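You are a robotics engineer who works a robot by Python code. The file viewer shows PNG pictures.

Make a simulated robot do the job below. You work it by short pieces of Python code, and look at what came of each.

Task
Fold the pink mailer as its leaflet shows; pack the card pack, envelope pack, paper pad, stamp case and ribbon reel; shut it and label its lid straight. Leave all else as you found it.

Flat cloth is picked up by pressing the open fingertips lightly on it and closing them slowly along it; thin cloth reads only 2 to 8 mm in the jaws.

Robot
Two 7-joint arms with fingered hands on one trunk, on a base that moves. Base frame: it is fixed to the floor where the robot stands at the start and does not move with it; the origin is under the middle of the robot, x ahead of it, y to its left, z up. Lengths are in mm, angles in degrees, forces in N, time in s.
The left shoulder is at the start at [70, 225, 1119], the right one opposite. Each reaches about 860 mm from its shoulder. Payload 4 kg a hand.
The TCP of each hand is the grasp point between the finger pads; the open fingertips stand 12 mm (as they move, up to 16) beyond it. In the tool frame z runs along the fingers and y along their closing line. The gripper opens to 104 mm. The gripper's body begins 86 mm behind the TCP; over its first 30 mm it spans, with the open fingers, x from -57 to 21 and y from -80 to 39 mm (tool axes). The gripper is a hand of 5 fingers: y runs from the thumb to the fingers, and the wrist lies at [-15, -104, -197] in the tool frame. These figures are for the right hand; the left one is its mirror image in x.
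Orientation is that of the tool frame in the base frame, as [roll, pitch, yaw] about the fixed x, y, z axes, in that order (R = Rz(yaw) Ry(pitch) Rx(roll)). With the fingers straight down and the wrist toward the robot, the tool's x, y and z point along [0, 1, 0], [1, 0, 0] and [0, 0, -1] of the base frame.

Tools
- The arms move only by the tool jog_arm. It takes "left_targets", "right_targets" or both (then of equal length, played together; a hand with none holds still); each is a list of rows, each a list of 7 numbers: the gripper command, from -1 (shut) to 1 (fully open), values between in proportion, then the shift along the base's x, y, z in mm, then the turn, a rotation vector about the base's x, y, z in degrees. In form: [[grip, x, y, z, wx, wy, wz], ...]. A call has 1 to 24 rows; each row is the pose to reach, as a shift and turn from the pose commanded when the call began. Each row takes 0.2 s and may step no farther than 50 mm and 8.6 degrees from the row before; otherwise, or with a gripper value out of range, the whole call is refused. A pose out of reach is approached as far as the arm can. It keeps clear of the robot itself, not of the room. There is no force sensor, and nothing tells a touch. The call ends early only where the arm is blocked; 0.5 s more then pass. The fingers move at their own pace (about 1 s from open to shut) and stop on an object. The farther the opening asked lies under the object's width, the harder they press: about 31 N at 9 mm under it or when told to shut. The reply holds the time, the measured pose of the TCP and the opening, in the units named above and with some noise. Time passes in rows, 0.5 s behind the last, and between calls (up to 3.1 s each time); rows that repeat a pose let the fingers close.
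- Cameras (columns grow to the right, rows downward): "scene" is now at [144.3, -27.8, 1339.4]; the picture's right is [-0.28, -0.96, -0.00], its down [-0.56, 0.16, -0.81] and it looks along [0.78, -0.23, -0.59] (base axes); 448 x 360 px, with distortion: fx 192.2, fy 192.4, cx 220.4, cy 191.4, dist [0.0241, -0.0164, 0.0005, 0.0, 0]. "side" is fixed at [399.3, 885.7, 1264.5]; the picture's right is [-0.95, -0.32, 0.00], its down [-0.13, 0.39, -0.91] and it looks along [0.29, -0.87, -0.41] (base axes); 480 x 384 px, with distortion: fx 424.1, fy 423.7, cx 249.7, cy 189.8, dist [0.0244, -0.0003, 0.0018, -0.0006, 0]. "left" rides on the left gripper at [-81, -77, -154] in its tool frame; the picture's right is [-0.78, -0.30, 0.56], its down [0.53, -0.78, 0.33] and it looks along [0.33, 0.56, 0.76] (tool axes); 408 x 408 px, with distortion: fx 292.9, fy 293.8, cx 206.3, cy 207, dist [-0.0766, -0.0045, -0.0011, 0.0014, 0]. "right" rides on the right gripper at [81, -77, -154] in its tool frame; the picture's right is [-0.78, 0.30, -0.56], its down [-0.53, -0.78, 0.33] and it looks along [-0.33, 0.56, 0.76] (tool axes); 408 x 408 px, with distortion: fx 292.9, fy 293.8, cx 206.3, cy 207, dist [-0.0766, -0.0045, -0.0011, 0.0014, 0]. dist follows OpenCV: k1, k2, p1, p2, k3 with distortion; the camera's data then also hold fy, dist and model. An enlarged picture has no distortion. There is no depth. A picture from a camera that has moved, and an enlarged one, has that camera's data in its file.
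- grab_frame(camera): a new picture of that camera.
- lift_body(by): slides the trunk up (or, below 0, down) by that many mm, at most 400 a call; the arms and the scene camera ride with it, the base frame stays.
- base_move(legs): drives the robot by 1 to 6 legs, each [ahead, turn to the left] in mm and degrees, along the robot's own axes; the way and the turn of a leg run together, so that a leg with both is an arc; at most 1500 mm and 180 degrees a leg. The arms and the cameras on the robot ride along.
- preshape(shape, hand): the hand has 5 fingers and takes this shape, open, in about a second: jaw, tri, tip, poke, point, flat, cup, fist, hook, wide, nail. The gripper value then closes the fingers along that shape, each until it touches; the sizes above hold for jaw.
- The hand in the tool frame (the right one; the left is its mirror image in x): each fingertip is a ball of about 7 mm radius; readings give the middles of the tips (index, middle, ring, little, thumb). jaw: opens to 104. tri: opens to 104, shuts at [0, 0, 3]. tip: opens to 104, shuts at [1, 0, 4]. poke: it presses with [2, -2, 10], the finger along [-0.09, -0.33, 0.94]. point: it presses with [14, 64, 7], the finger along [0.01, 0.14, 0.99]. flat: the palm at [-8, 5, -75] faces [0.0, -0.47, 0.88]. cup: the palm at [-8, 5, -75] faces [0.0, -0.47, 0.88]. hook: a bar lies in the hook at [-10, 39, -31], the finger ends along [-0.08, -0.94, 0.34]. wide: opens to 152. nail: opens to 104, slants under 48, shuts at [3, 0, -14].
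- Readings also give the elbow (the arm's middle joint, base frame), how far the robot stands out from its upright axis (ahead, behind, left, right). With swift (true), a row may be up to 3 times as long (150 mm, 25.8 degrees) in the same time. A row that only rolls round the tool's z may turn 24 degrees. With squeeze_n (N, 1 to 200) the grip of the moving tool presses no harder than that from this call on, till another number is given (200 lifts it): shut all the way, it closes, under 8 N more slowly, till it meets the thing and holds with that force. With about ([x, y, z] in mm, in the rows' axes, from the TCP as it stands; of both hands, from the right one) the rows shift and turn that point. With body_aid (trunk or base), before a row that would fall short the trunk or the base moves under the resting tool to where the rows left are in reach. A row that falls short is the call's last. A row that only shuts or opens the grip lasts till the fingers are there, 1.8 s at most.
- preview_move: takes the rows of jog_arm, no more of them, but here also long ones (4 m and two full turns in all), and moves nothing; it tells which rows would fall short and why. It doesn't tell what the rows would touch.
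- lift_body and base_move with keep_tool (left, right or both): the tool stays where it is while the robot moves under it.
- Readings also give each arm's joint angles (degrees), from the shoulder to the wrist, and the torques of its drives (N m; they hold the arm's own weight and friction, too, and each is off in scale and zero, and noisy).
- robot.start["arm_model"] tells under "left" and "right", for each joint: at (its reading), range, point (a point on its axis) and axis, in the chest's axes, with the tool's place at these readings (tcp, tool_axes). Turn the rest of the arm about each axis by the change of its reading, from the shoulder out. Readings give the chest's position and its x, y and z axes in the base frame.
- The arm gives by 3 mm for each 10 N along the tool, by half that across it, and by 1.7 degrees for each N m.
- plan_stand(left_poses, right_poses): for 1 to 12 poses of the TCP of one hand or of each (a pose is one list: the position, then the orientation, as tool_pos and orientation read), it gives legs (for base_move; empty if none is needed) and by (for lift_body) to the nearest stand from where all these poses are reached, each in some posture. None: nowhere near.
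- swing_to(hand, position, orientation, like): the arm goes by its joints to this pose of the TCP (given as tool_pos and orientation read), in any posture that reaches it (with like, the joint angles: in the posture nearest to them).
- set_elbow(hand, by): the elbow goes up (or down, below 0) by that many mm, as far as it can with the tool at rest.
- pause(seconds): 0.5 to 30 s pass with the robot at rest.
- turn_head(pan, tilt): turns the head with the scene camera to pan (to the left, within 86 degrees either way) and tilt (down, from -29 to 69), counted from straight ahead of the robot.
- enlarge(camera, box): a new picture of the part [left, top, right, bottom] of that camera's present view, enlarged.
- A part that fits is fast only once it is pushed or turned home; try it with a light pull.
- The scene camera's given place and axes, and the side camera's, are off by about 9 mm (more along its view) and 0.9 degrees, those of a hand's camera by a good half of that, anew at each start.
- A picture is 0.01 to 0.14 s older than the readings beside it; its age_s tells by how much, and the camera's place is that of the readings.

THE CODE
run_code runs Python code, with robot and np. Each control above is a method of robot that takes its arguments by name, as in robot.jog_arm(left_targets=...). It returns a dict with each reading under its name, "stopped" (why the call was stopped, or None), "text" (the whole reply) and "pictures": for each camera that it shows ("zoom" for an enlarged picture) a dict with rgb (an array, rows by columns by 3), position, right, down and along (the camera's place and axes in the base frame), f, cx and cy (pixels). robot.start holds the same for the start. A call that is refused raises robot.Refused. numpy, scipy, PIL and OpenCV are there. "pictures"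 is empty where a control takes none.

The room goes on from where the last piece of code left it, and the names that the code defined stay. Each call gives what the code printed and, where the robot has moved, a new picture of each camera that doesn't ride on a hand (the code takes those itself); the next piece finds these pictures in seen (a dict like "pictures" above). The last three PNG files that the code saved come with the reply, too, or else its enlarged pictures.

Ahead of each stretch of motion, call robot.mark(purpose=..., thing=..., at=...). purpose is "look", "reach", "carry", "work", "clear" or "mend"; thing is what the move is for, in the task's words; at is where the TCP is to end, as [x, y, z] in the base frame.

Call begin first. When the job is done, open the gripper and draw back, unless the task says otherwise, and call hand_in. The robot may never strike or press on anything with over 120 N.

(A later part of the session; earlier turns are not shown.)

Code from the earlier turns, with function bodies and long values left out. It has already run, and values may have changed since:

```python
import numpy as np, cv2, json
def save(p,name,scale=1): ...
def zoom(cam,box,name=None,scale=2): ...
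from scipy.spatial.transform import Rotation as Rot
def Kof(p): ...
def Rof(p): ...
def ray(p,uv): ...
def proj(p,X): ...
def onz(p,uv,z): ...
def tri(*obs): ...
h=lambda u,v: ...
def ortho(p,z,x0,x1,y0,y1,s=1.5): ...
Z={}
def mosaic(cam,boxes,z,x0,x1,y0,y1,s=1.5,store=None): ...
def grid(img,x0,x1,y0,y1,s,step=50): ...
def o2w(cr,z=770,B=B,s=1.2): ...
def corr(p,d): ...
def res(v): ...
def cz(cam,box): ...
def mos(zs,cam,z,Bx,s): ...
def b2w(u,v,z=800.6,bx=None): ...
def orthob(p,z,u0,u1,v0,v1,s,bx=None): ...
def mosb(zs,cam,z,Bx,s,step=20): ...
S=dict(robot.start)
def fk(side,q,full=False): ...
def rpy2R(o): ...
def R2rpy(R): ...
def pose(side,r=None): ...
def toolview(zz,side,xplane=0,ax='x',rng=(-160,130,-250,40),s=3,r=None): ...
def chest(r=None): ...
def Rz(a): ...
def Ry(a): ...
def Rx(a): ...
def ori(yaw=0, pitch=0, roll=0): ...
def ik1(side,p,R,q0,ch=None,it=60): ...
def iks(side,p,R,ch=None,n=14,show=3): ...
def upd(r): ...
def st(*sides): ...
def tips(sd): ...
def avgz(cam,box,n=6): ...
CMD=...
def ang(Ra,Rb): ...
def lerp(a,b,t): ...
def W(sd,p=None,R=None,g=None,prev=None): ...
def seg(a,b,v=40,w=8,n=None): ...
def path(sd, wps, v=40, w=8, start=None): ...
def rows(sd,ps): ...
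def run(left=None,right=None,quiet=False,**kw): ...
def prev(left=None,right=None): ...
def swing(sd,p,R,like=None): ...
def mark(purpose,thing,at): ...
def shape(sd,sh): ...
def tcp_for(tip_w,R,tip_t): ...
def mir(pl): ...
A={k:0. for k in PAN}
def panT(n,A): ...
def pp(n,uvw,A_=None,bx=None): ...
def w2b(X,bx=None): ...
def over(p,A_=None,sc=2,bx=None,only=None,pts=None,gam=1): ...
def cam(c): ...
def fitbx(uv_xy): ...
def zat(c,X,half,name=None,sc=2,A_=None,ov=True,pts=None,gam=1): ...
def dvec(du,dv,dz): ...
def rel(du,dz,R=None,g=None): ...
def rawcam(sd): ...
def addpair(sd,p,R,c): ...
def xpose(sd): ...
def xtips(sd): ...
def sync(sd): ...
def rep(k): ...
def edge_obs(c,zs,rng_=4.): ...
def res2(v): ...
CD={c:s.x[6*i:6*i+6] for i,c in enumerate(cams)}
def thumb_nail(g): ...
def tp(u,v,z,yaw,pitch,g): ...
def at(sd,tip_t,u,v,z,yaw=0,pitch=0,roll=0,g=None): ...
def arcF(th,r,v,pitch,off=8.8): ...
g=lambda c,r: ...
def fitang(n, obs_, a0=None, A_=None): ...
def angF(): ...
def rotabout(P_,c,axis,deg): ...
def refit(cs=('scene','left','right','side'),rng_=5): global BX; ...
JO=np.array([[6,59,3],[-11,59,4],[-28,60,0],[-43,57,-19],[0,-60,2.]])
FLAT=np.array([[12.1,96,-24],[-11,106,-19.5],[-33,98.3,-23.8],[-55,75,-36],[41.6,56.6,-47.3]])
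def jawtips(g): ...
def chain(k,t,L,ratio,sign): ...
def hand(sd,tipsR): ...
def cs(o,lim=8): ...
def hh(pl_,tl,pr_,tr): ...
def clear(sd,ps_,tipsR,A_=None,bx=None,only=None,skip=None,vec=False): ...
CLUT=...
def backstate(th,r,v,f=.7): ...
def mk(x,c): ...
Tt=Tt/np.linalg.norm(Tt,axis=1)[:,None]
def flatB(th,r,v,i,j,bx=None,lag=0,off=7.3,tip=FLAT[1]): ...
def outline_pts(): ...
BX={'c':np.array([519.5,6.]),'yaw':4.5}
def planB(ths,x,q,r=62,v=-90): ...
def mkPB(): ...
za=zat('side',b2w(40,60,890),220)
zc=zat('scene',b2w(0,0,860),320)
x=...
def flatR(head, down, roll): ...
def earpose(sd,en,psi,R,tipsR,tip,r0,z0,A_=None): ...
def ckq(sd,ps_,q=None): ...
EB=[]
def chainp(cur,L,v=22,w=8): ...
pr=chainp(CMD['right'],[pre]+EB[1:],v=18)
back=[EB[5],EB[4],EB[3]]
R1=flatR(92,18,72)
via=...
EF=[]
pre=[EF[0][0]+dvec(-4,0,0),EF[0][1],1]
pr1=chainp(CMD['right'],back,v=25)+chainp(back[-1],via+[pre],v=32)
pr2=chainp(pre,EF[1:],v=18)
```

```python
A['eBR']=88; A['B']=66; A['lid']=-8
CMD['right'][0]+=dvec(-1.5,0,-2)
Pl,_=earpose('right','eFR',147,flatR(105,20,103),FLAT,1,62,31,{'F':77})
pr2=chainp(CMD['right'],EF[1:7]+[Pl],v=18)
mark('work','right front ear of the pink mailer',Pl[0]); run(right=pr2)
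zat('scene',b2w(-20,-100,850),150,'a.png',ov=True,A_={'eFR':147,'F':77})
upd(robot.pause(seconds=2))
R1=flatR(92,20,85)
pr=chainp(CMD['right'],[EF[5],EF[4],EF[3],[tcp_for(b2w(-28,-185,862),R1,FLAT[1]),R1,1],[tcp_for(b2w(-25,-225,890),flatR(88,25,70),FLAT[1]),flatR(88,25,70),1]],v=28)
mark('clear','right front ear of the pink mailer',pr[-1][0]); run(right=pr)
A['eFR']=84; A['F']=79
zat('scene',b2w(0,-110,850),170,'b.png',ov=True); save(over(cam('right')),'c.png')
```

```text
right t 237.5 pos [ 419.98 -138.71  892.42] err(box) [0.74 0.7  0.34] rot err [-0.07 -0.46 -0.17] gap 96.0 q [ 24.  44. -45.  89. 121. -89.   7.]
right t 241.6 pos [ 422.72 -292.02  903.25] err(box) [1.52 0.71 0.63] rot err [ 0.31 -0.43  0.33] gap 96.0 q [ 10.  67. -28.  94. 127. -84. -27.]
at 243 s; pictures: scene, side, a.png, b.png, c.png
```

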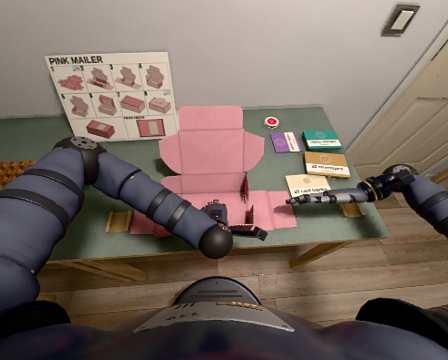

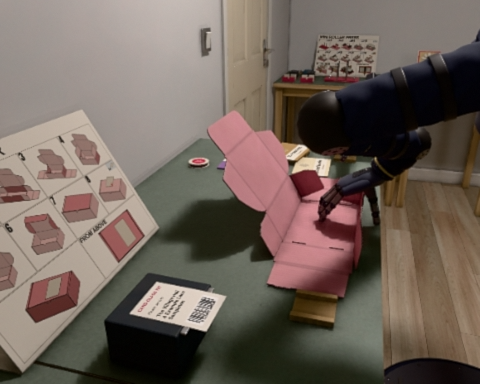

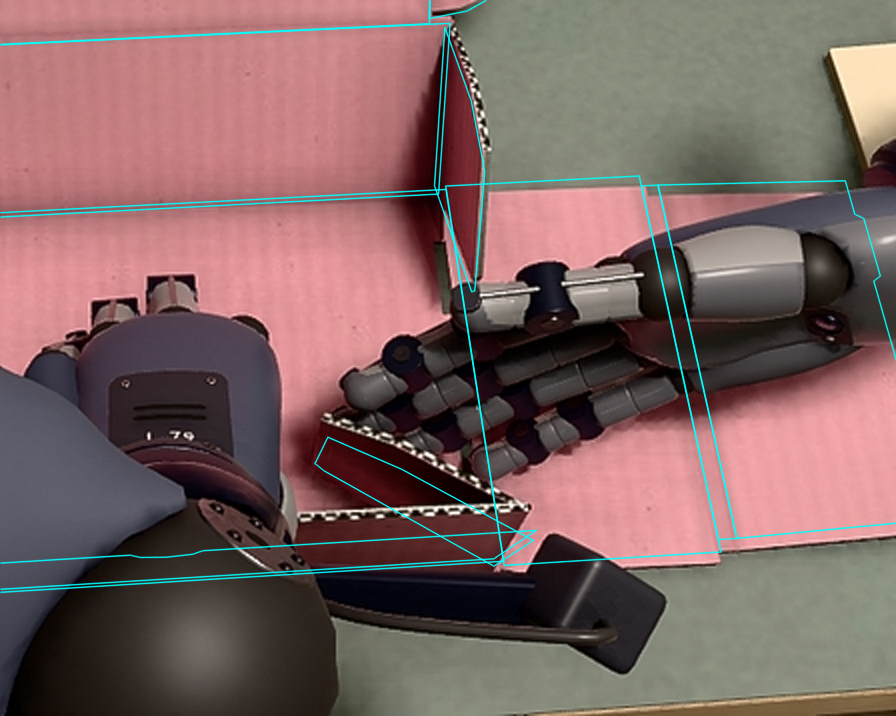

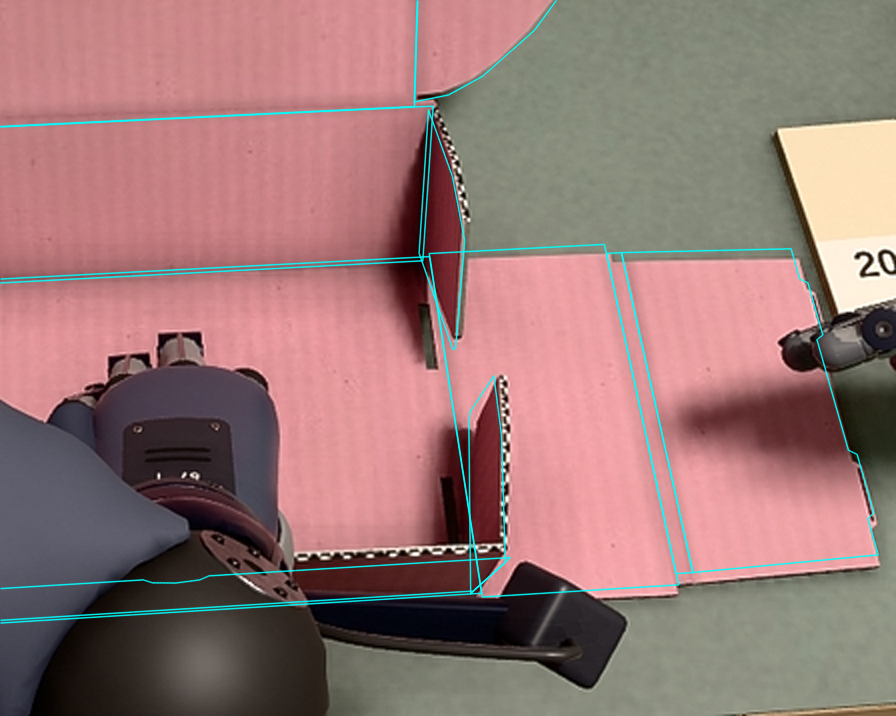

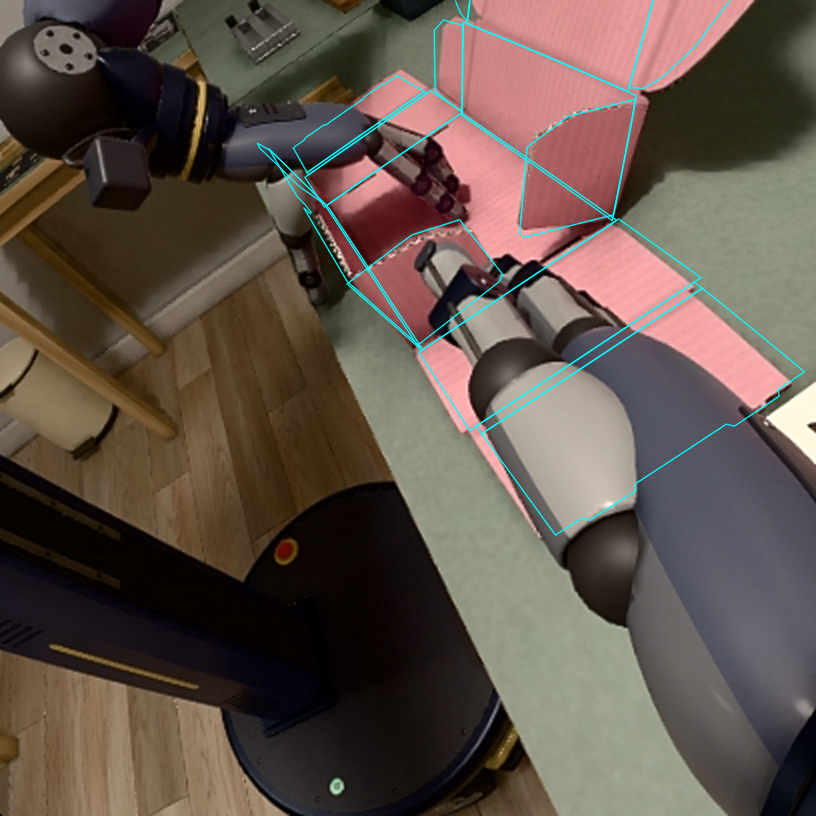

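```python
A['F']=82
zs=zoom('side',[95,255,245,375],'a.png',2); zc=zoom('scene',[55,140,135,204],'b.png',2)
ZL=(corr(zs,CD['side']),corr(zc,CD['scene']))
refit(rng_=4)
save(np.zeros((2,2,3),np.uint8),'c.png')
```

```text
BX [513.61   4.69   2.07] 54 [0.65 2.07]
at 248 s; pictures: a.png, b.png
```

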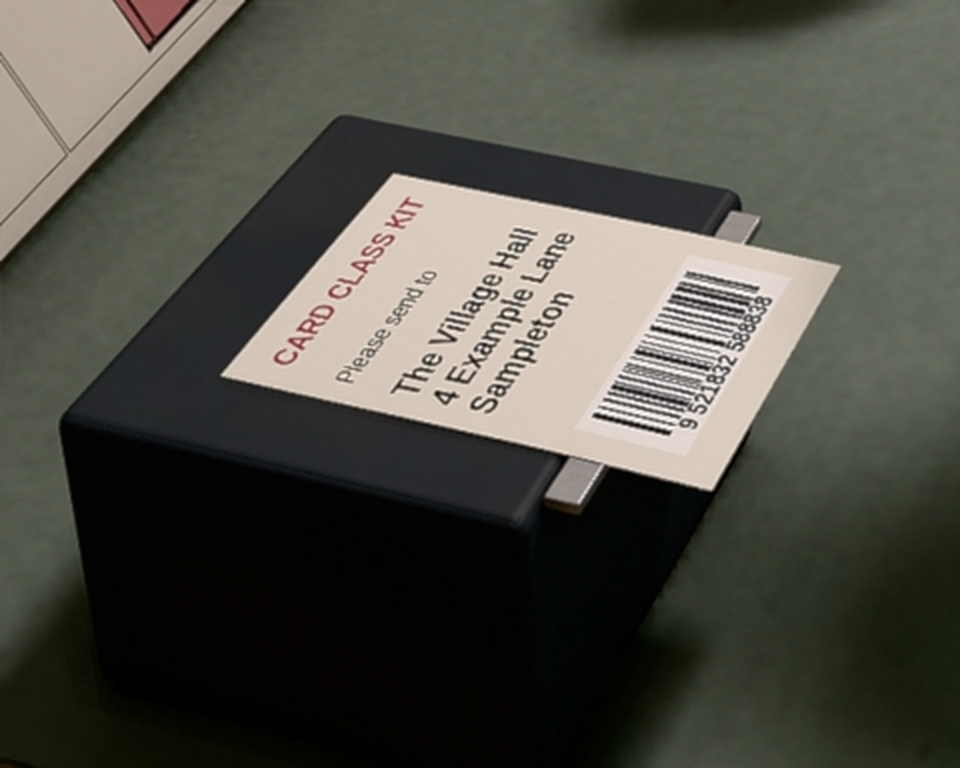

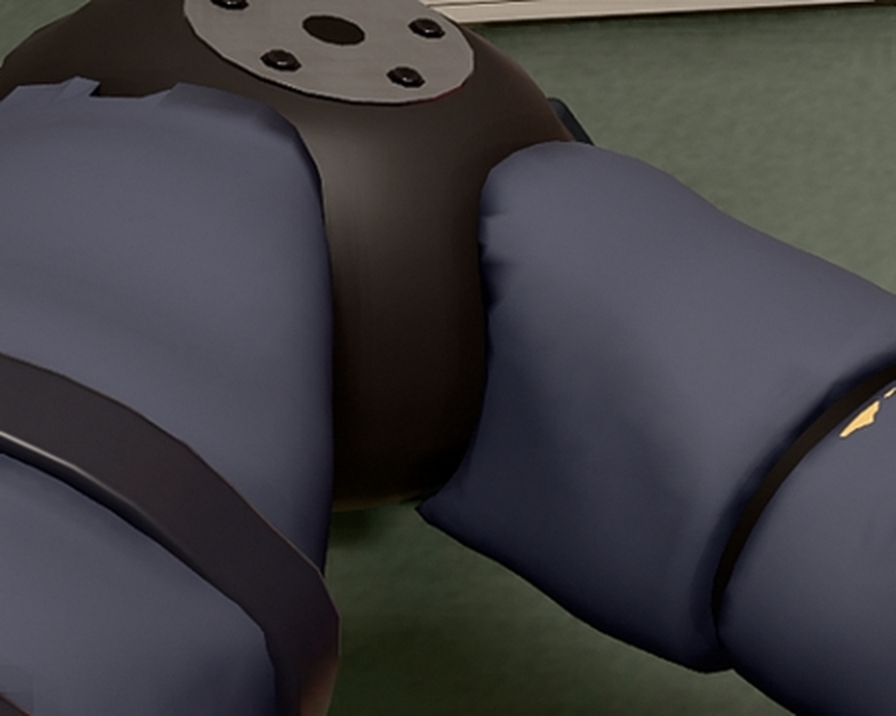

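```python
def tri_r(rs):
    Am=np.zeros((3,3));b=np.zeros(3)
    for o,v in rs:
        M=np.eye(3)-np.outer(v,v);Am+=M;b+=M@o
    X=np.linalg.solve(Am,b); return X,[round(float(np.linalg.norm(np.cross(X-o,v))),1) for o,v in rs]
oc=corr(Z['s2'][0],CD['scene'])['position']; LAB=[]
for a,b in (((394,174),(178,354)),((221,375),(84,356)),((840,266),(182,497)),((713,491),(89,499))):
    g_=o2w(b,800.6,(330,1100,-580,640),1.1); X,e=tri_r([ray(ZL[0],h(*a)),(oc,(g_-oc)/np.linalg.norm(g_-oc))]); LAB.append(X); print(X,e)
zl=np.mean([x[2] for x in LAB])
for a in ((341,116),(738,194),(525,522),(62,420)): print(onz(ZL[0],h(*a),zl-1))
CLUT[7]=(620,735,392,530,zl); CLUT.append((590,700,410,495,zl+2))
def mirror(P_):
    Rb=Rz(BX['yaw']); c=np.r_[BX['c'],0]; M=Rb@np.diag([1,-1,1.])@Rb.T
    return [c+M@(P_[0]-c),M@P_[1]@np.diag([-1,1,1.]),P_[2]]
def flatL(hd,dn,rl): return mirror([np.zeros(3),flatR(hd,dn,rl),1])[1]
FL1=FLAT[1]*[-1,1,1]
EB=[]
for psi,hd,dn,rl,r0,z0,Bw in ((-4,76,24,66,60,52,66),(20,78,24,64,59,50,75),(45,80,24,62,59,45,80),(70,82,22,60,58,36,78),(95,82,20,56,58,28,70),(120,80,20,52,58,24,66),(136,78,20,50,61,22,64),(148,76,20,50,63,22,63)):
    P_,AA=earpose('left','eBL',psi,flatL(hd,dn,rl),FLAT,1,r0,z0,{'B':Bw}); EB.append(P_)
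    print(psi,np.round(w2b(P_[0]+P_[1]@FL1)),cs(clear('left',P_,FLAT,AA),30))
for o in ckq('left',EB,np.array([30,40,-35,60,120,-95,-28.])): print(o)
```

```text
[707.45 420.5  874.12] [1.1, 1.1]
[706.1  496.56 873.84] [1.1, 1.1]
[592.68 417.71 873.37] [1.1, 1.1]
[591.18 493.35 872.58] [0.7, 0.7]
[735.21 400.39 872.48]
[627.71 398.1  872.48]
[624.59 513.27 872.48]
[732.62 517.75 872.48]
-4 [125. 171.  33.] table:3(littletip) things:27(flange) eBL:0(indextip)
20 [ 88. 176.  47.] table:17(littletip) eBL:0(indextip) oL:28(ringtip) iL:22(littletip)
45 [ 54. 167.  48.] table:19(littletip) eBL:0(indextip) oL:26(ringtip) sL:23(littletip) iL:16(littletip)
70 [ 33. 144.  44.] table:14(littletip) eBL:0(indextip) oL:11(littletip) sL:11(littletip) iL:12(littletip)
95 [ 29. 117.  45.] table:14(littletip) base:27(ringtip) eBL:0(middletip) oL:11(littletip) sL:25(littletip)
120 [34. 92. 43.] table:13(littletip) base:21(ringtip) eBL:-0(middletip) oL:10(littletip)
136 [40. 75. 40.] table:11(littletip) base:10(littletip) B:20(littletip) eBL:0(middletip) oL:8(littletip)
148 [46. 66. 38.] table:9(littletip) base:6(littletip) B:14(littletip) eBL:-0(ringtip) oL:6(littletip)
(True, array([ 18.,  50., -30.,  81., 117., -72., -21.]))
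(True, array([ 12.,  55., -28.,  88., 119., -71., -23.]))
(True, array([  7.,  58., -26.,  94., 119., -69., -26.]))
(True, array([  4.,  57., -27.,  96., 119., -67., -29.]))
(True, array([  4.,  54., -28.,  98., 116., -65., -31.]))
(True, array([  5.,  52., -29., 100., 112., -61., -31.]))
(True, array([  5.,  50., -31., 101., 109., -57., -29.]))
(True, array([  5.,  49., -31., 102., 107., -54., -27.]))
at 248 s; pictures: none, as the robot has not moved
```

```python
A['eBL']=-3
EB[0],_=earpose('left','eBL',-4,flatL(76,24,66),FLAT,1,60,60,{'B':66})
mark('reach','base and left back ear of the pink mailer',EB[0][0])
shape('right','jaw')
tl=CMD['left'][0]
Rw=flatL(76,28,50); wp=[tcp_for(b2w(85,232,905),Rw,FL1),Rw,1]
Rm=lerp(CMD['left'],wp,.45)[1]
pa=path('left',[(tl+[0,0,14],ori(2,1),1,14),(tl+[3,5,88],ori(-4,2),1,40),(b2w(-30,190,915),Rm,1,45),(wp[0],Rw,1,45)])
Rh=ori(BX['yaw'],-2); ph=b2w(-61,22,814.3)
pr=path('right',[(b2w(-60,-200,915),ori(30,5,15),1,40),(b2w(-62,-20,905),Rh,1,40),(ph+[0,0,75],Rh,1,30)])
n=len(pa); print(n,len(pr))
for i in range(max(n,len(pr))):
    a=pa[min(i,n-1)]; b=pr[min(i,len(pr)-1)]; print(i,cs(clear('left',a,JO),10),'|',cs(clear('right',b,JO),10),'|',hh(a,JO,b,JO))
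print(cs(clear('left',wp,FLAT),15))
prev(left=pa,right=pr)
```

```text
13 14
0 table:7(thumbtip) base:4(middletip) F:-3(thumbbase) |  | 141(camera-indextip)
1 F:9(thumb) |  | 160(camera-indextip)
2  |  | 179(index-indextip)
3  |  | 205(index-indextip)
4  |  | 231(indextip-indextip)
5  |  | 256(indextip-indextip)
6  |  | 281(indextip-indextip)
7  |  | 286(indextip-indextip)
8  |  | 271(indextip-indextip)
9  |  | 257(indextip-indextip)
10  |  | 243(indextip-index)
11  |  | 230(indextip-index)
12  |  | 226(indextip-index)
13  |  | 204(indextip-index)

right hand would fall short: row 9, 10, 11, 12, 13 (row 9: joint 4 at its end (1 is at the shoulder); short by 32.0 mm and 6.0 degrees; the last pose is in reach with the trunk moved by -200.0 mm; with body_aid the robot looks for a place from which the rows are in reach)
at 249 s; pictures: scene, side
```

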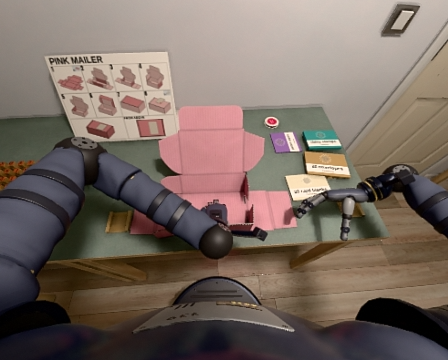

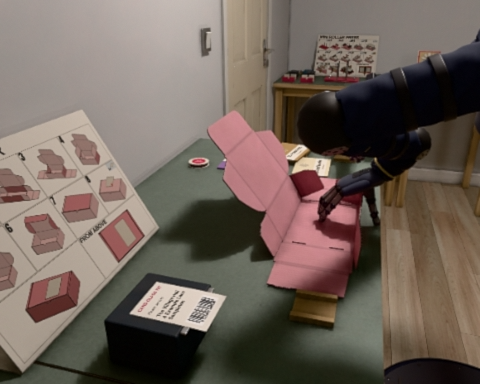

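```python
Rh=ori(BX['yaw']+6,-2); ph=b2w(-60,18,814.3)
pr=path('right',[(b2w(-25,-160,912),ori(62,8,15),1,40),(b2w(-45,-20,902),ori(28,0,0),1,40),(ph+[0,0,72],Rh,1,30),(ph+[0,0,4],Rh,1,25),(ph+[0,0,-12],Rh,1,8)])
for i in range(max(n,len(pr))):
    a=pa[min(i,n-1)]; b=pr[min(i,len(pr)-1)]; print(i,cs(clear('right',b,JO),10),'|',hh(a,JO,b,JO),end=' ; ')
if prev(left=pa,right=pr):
    run(left=pa,right=pr); shape('left','flat'); print(w2b(xtips('right')),S['right_elbow'])
    refit(rng_=4)
    save(over(cam('right')),'a.png'); zat('side',b2w(20,100,850),200,'b.png'); save(over(cam('scene')),'c.png')
```

```text
0  | 133(camera-indextip) ; 1  | 146(camera-indextip) ; 2  | 142(index-indextip) ; 3  | 156(index-indextip) ; 4  | 170(indextip-indextip) ; 5  | 183(indextip-indextip) ; 6  | 194(indextip-indextip) ; 7  | 206(indextip-indextip) ; 8  | 199(indextip-indextip) ; 9  | 192(indextip-index) ; 10  | 186(indextip-index) ; 11  | 196(indextip-index) ; 12  | 208(indextip-index) ; 13  | 202(indextip-index) ; 14  | 201(indextip-index) ; 15 F:9(thumb) | 202(indextip-index) ; 16 table:5(middletip) base:2(middletip) F:-2(thumbbase) | 203(indextip-index) ; 17 table:-3(middletip) base:-6(middletip) F:-5(thumbbase) | 204(indextip-index) ; 18 table:-11(middletip) base:-7(ringtip) F:-8(thumbbase) | 205(indextip-index) ; every row is in reach
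left t 254.2 pos [497.18 299.9  896.43] err(box) [-2.36  1.42 -1.09] rot err [-0.35 -0.39 -0.37] gap 97.3 q [  84.   77. -117.   93.  154.  -55.  -53.]
right t 254.2 pos [455.16  21.02 813.74] err(box) [ 2.18  0.43 11.44] rot err [ 0.33 -2.93 -0.09] gap 103.4 q [ 17.  15. -70. 121. -13. -95.  61.]
[[  -0.3    30.65    8.58]
 [   1.41   14.04    8.62]
 [   5.02   -2.78   11.87]
 [   2.54  -17.97   30.45]
 [-116.62   13.21    7.44]] [279.3, -294.6, 911.1]
BX [514.05   4.56   2.12] 84 [0.64 1.53]
at 256 s; pictures: scene, side, a.png, b.png, c.png
```

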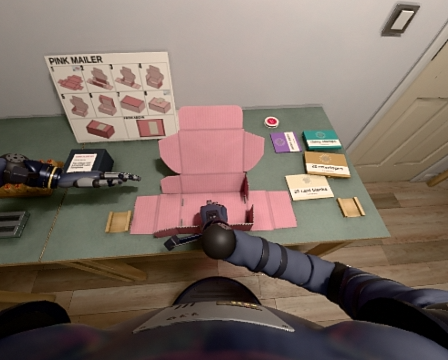

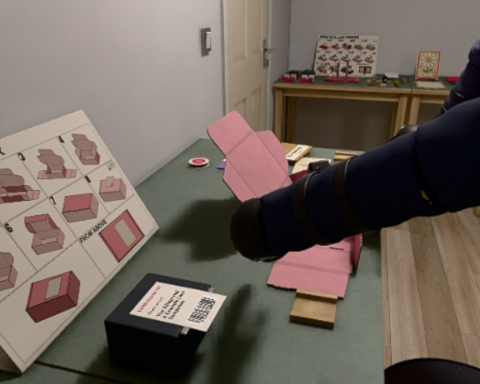

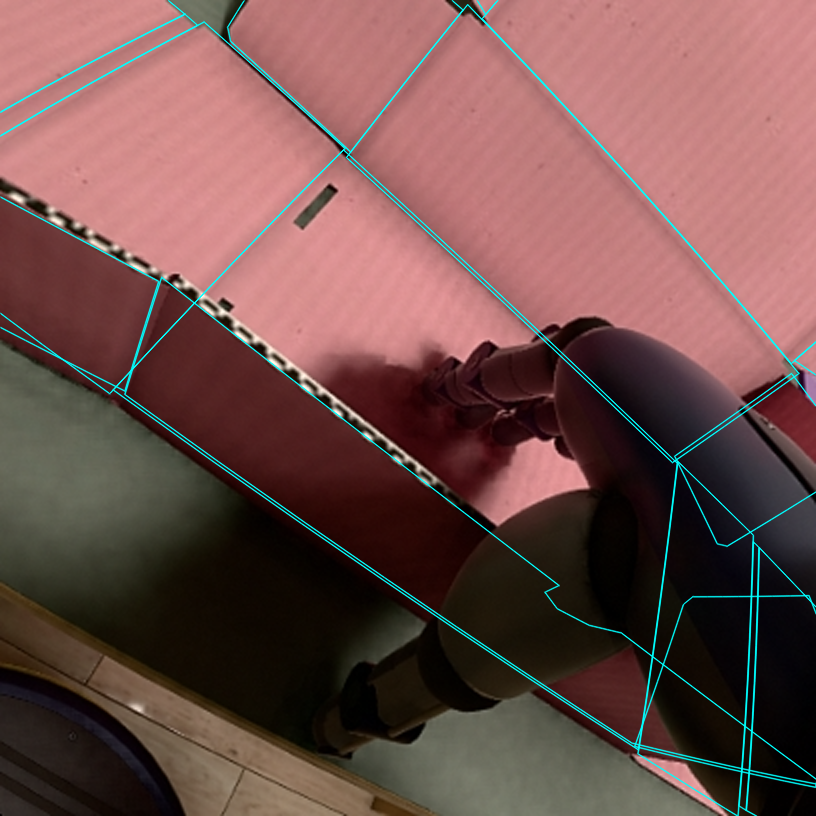

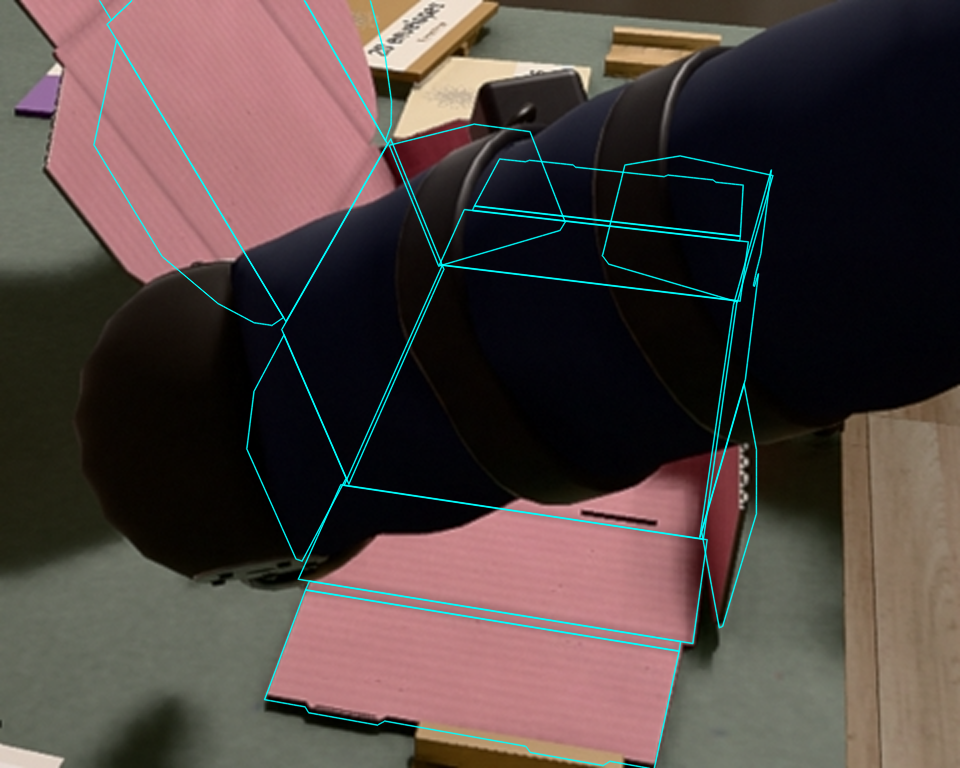

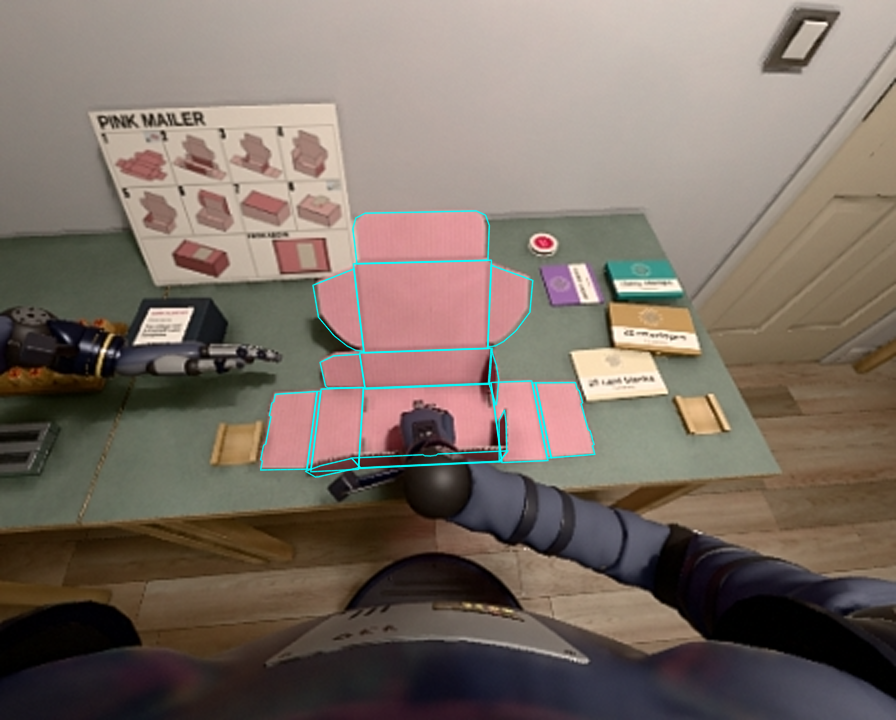

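```python
A['B']=65; A['lid']=-11; A['F']=84
CMD['left'][0]+=dvec(-1.5,1,-.5)
via=[EB[0][0]+dvec(6,32,10),EB[0][1],1]; pre=[EB[0][0]+dvec(7,0,0),EB[0][1],1]
pa1=chainp(CMD['left'],[via,pre],v=28); pa2=chainp(pre,EB[1:],v=18)
for P_ in pa1: print(cs(clear('left',P_,FLAT),8),end='|')
print(hh(pa2[-1],FLAT,CMD['right'],JO))
if prev(left=pa1+pa2):
    mark('work','left back ear of the pink mailer',pa2[-1][0]); run(left=pa1+pa2)
    save(over(cam('right'),{'eBL':148,'B':63}),'a.png'); zat('scene',b2w(20,100,850),150,'b.png',ov=True,A_={'eBL':148,'B':63})
```

```text
||||eBL:6(indextip)|33(indextip-index)
every row is in reach
left t 260.5 pos [467.72 128.95 820.65] err(box) [ 0.89 -0.5  -1.43] rot err [-0.31 -0.43 -0.36] gap 0.2 q [ 44.  62. -86. 102. 144. -33. -50.]
at 260 s; pictures: scene, side, a.png, b.png
```

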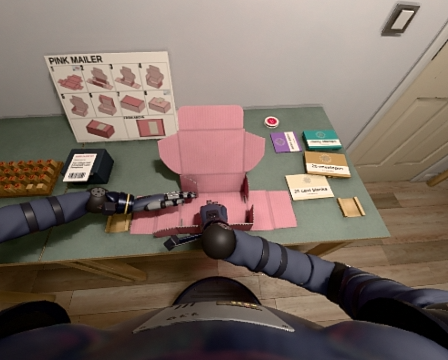

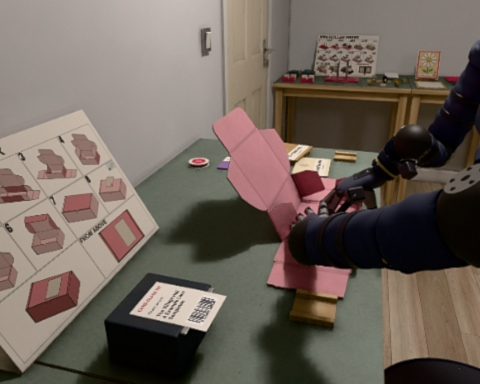

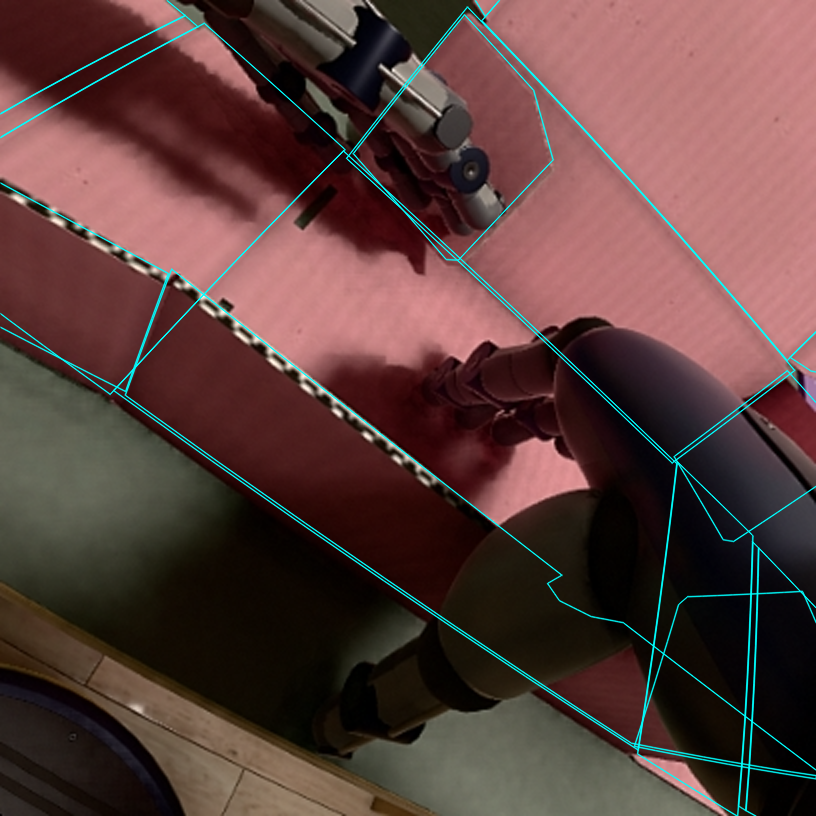

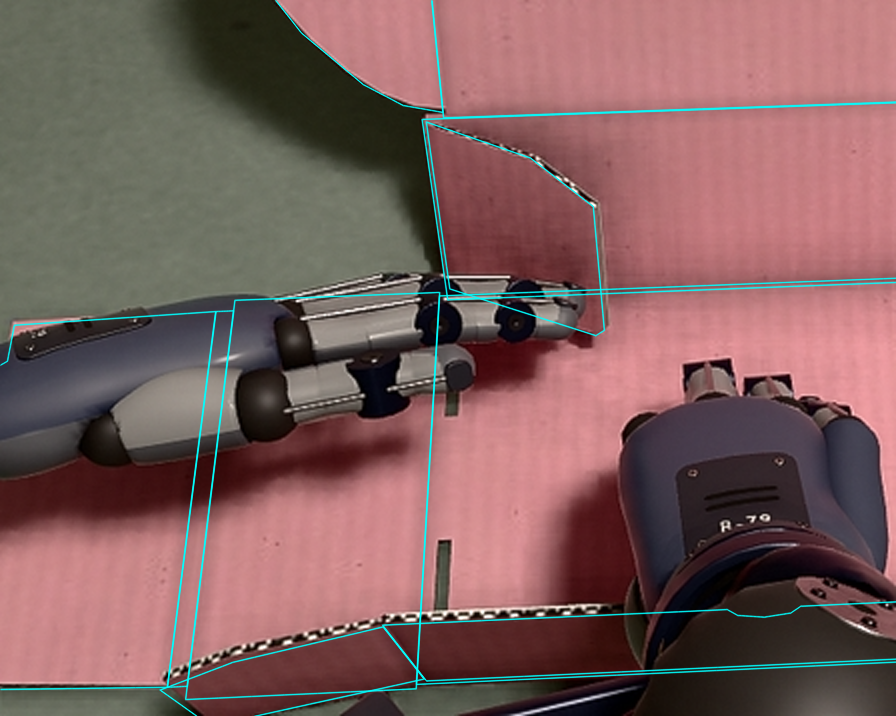

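```python
print(CLUT)
save(over(cam('scene')),'a.png'); save(over(cam('side')),'b.png')
```

```text
[(550, 672, -432, -268, 812), (645, 775, -530, -350, 826), (775, 900, -365, -243, 808), (790, 915, -540, -385, 832), (920, 995, -295, -225, 820), (485, 565, -512, -432, 814), (440, 522, 276, 358, 814), (620, 735, 392, 530, np.float64(873.4787158933378)), (830, 1060, 150, 580, 840), (590, 700, 410, 495, np.float64(875.4787158933378))]
at 260 s; pictures: a.png, b.png
```

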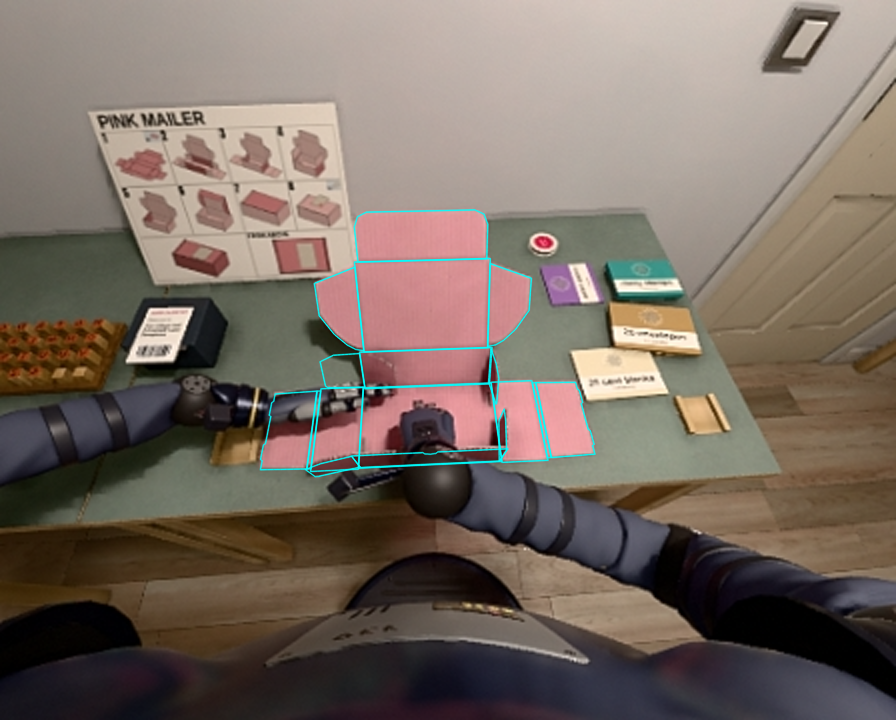

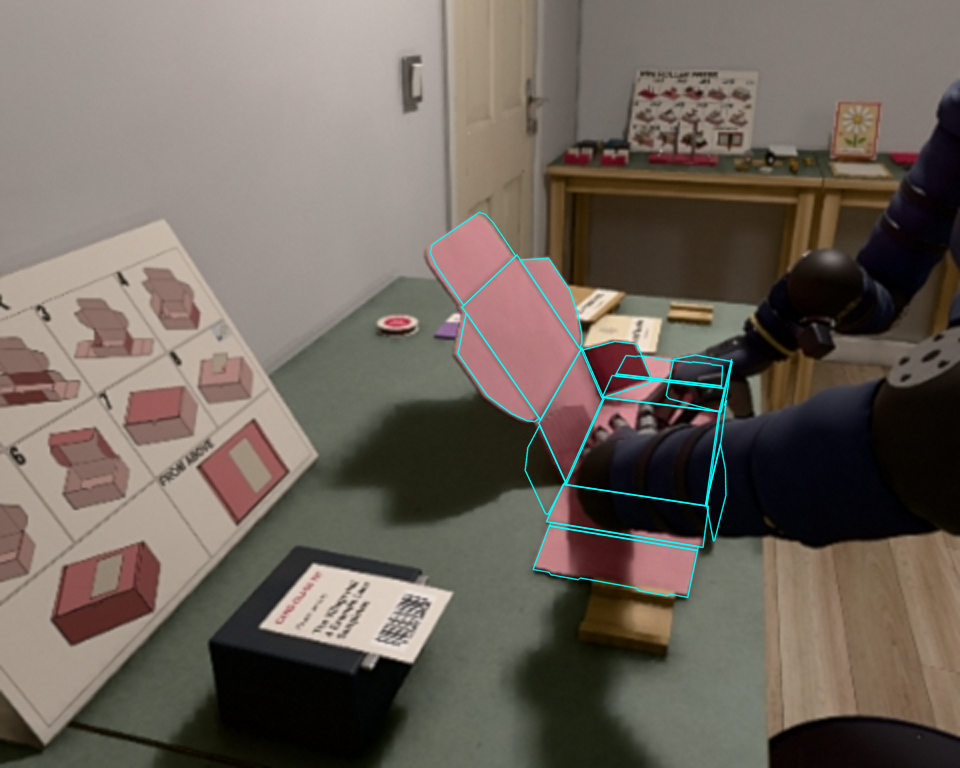

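```python
A['eBL']=88
tbl=[(-14,94,14,88,56,52,82),(15,94,16,90,57,50,86),(42,94,18,92,58,44,88),(70,96,20,95,58,38,87),(95,98,20,98,58,33,82),(120,101,20,100,58,30,79),(138,104,20,102,61,29,77),(147,105,20,103,62,31,77)]
EF=[];EFA=[]
for psi,hd,dn,rl,r0,z0,F in tbl:
    P_,AA=earpose('left','eFL',psi,flatL(hd,dn,rl),FLAT,1,r0,z0,{'F':F}); EF.append(P_); EFA.append(AA)
    tipw=P_[0]+P_[1]@(FLAT[1]*[-1,1,1])
    print(psi,np.round(P_[0]),'tip',np.round(w2b(tipw)),cs(clear('left',P_,FLAT,AA)),hh(P_,FLAT,CMD['right'],JO))
tl=FLAT[1]*[-1,1,1]
for e in EB: print(np.round(w2b(e[0]+e[1]@tl)), np.round(Rot.from_matrix(e[1]).as_euler('xyz',degrees=True)))
def flp(u,v,z,hd,dn,rl,sd='left'):
    R=flatL(hd,dn,rl) if sd=='left' else flatR(hd,dn,rl)
    t=FLAT[1]*([-1,1,1] if sd=='left' else 1)
    return [tcp_for(b2w(u,v,z),R,t),R,1.]
print(np.round(Rot.from_matrix(flatL(94,14,88)).as_euler('xyz',degrees=True)))
```

```text
-14 [316. 231. 873.] tip [-111.  163.   46.] table:7(littletip) eFL:0(middle) 86(indextip-camera)
15 [355. 238. 881.] tip [-72. 170.  49.] eFL:-0(middletip) 102(indextip-camera)
42 [384. 229. 881.] tip [-44. 162.  44.] eFL:0(middletip) iL:5(littletip) 116(middletip-index)
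70 [406. 208. 883.] tip [-25. 141.  39.] table:6(littletip) eFL:0(middletip) oL:3(littletip) sL:3(littletip) iL:6(littletip) 93(indextip-index)
95 [414. 185. 887.] tip [-21. 117.  39.] table:7(littletip) eFL:-0(middletip) oL:4(littletip) 68(indextip-index)
120 [414. 163. 889.] tip [-27.  92.  38.] table:6(littletip) eFL:0(middletip) oL:3(littletip) 43(indextip-index)
138 [410. 147. 890.] tip [-35.  74.  37.] table:6(littletip) base:5(littletip) eFL:0(middletip) oL:3(littletip) 27(indextip-index)
147 [406. 139. 892.] tip [-41.  66.  38.] table:7(littletip) base:4(littletip) eFL:-0(middletip) oL:4(littletip) 21(indextip-palm)
[113. 172.  47.] [-172.   57.   58.]
[ 87. 176.  47.] [-175.   55.   54.]
[ 53. 168.  48.] [-177.   54.   49.]
[ 32. 144.  44.] [179.  53.  43.]
[ 29. 117.  45.] [173.  51.  37.]
[34. 92. 43.] [171.  48.  36.]
[40. 75. 40.] [170.  46.  36.]
[45. 66. 38.] [170.  46.  38.]
[-138.   76.   80.]
at 260 s; pictures: none, as the robot has not moved
```

```python
R3=EB[3][1]; RF=EF[0][1]
def lR(a,b,t): return lerp([np.zeros(3),a,0],[np.zeros(3),b,0],t)[1]
def tp(u,v,z,R,t=tl,g=1.): return [tcp_for(b2w(u,v,z),R,t),R,g]
V=[EB[5],EB[4],EB[3],tp(10,178,853,lR(R3,RF,.35)),tp(-50,203,858,lR(R3,RF,.75)),tp(-106,200,858,RF),tp(-116,172,853,RF),EF[0]]
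P1=chainp(CMD['left'],V[:3],24)+chainp(V[2],V[3:],36)
for P_ in P1: print(np.round(w2b(P_[0]+P_[1]@tl)),cs(clear('left',P_,FLAT,skip=None),10))
P2=chainp(EF[0],EF[1:],22)
print(len(P1),len(P2)); prev(left=P1+P2)
print([q for q in ckq('left',P1+P2)][::4])
```

```text
[40. 79. 40.] eBL:-8(middle) oL:8(littletip)
[34. 92. 43.] eBL:-8(middle)
[ 31. 104.  44.] eBL:-6(middletip)
[ 29. 117.  45.] eBL:-7(middletip)
[ 31. 130.  45.] eBL:7(middletip)
[ 32. 144.  44.] 
[ 21. 161.  47.] 
[ 10. 178.  50.] 
[-20. 191.  52.] 
[-50. 203.  55.] 
[-78. 202.  55.] 
[-106.  200.   55.] 
[-116.  172.   50.] 
[-111.  163.   46.] table:7(littletip) eFL:6(ring)
14 12
every row is in reach
[(True, array([ 44.,  64., -86., 101., 145., -36., -50.])), (True, array([ 45.,  69., -85.,  97., 148., -49., -49.])), (True, array([ 44.,  75., -87.,  93., 155., -66., -46.])), (True, array([ 37.,  79., -92., 102., 158., -66., -46.])), (True, array([ 43.,  74., -90.,  97., 156., -67., -34.])), (True, array([ 49.,  66., -90.,  94., 152., -67., -21.])), (True, array([ 52.,  59., -92.,  94., 150., -66., -12.]))]
at 260 s; pictures: scene, side
```

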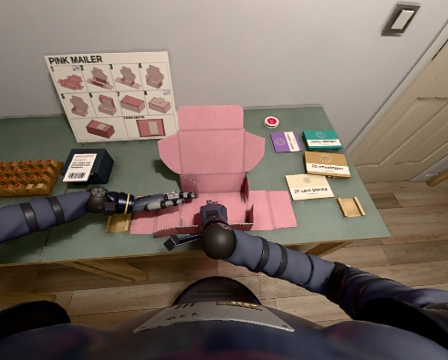

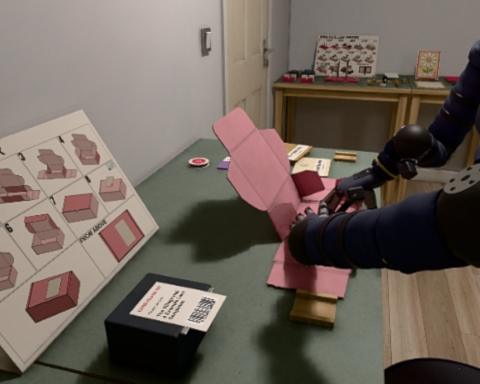

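```python
mark('reach','pink mailer: left front ear',EF[0][0])
run(left=P1[:-1])
save(over(cam('scene')),'a.png'); save(over(cam('side')),'b.png'); save(over(cam('left')),'c.png')
```

```text
left t 263.6 pos [314.16 239.81 877.89] err(box) [3.65 0.16 0.43] rot err [-0.34 -0.36 -0.08] gap 0.2 q [ 34.  78. -88. 101. 158. -66. -46.]
at 264 s; pictures: scene, side, a.png, b.png, c.png
```

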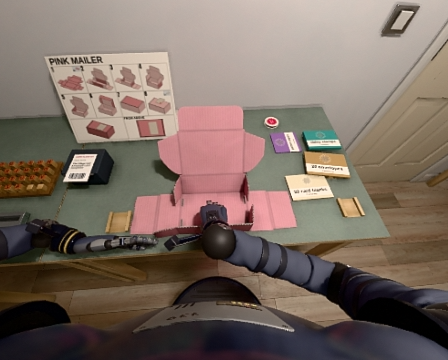

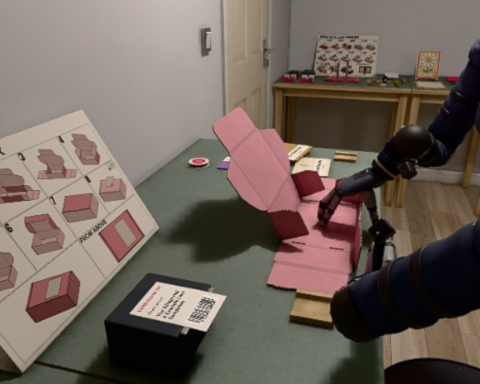

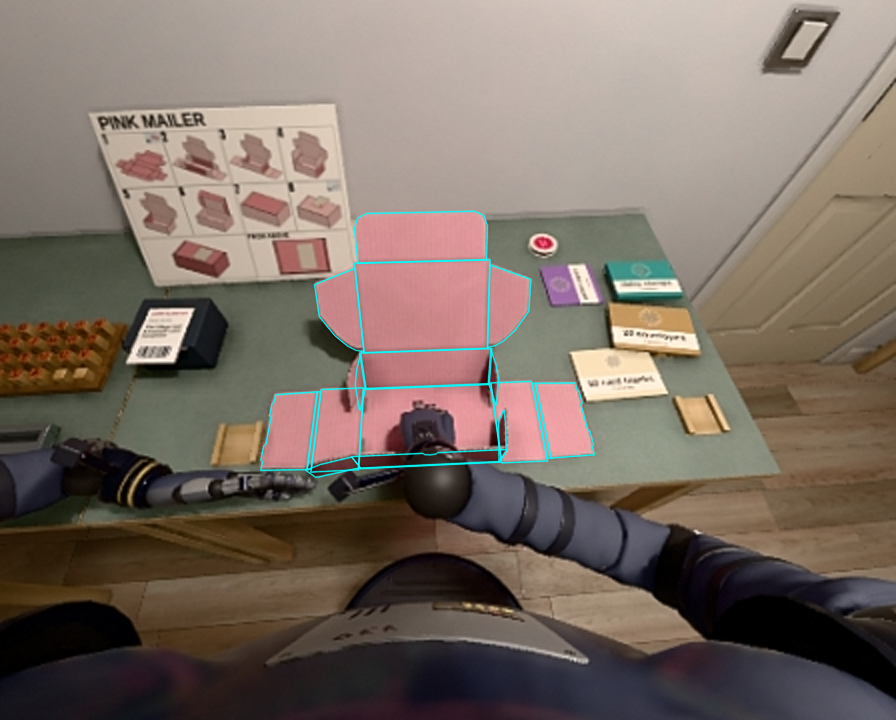

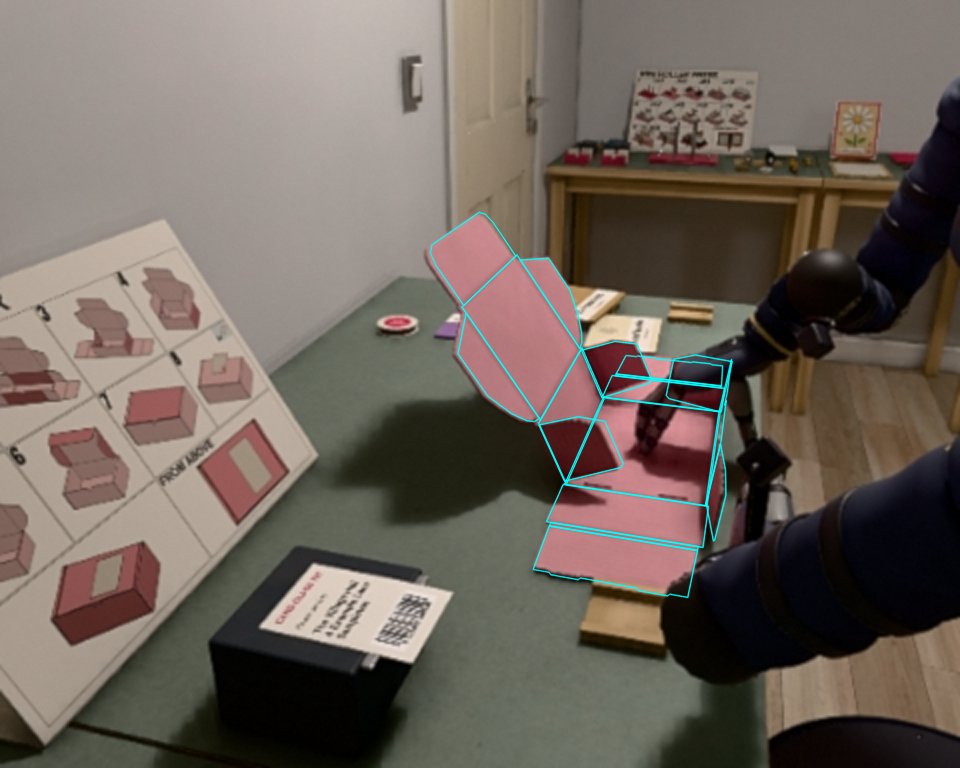

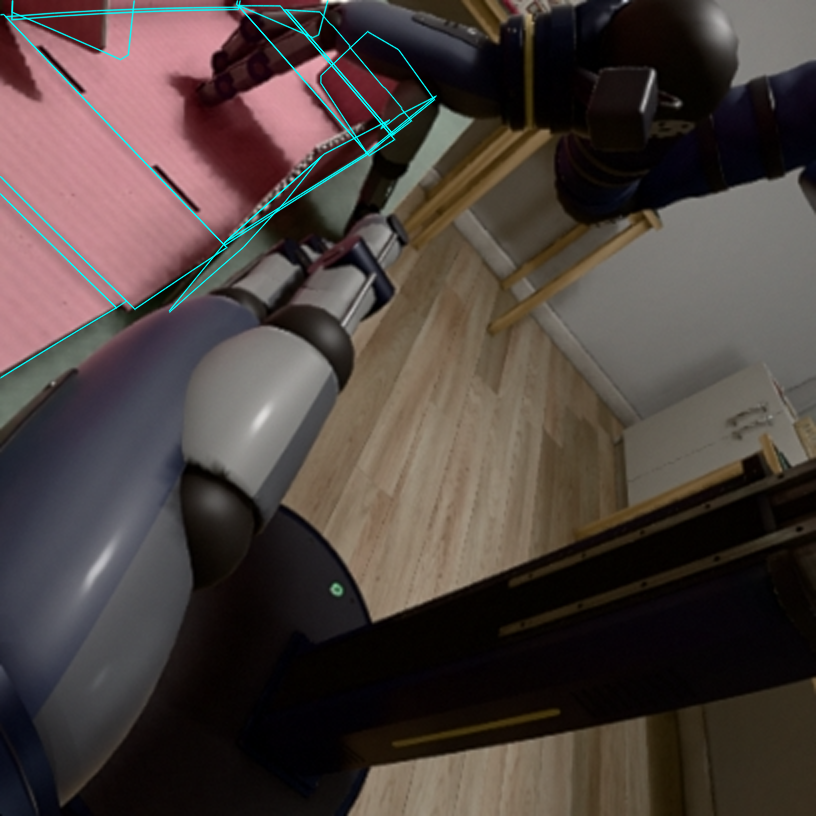

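```python
mark('work','pink mailer: left front ear',EF[-1][0])
P2=chainp(CMD['left'],EF,24)
run(left=P2)
save(over(cam('scene'),{'eFL':147,'F':79}),'a.png'); save(over(cam('side'),{'eFL':147,'F':79}),'b.png'); save(over(cam('left'),{'eFL':147,'F':79}),'c.png')
```

```text
left t 266.5 pos [407.21 136.78 891.35] err(box) [ 1.21 -2.64 -0.73] rot err [-0.32 -0.21 -0.01] gap 0.2 q [ 52.  58. -92.  94. 150. -66. -11.]
at 267 s; pictures: scene, side, a.png, b.png, c.png
```

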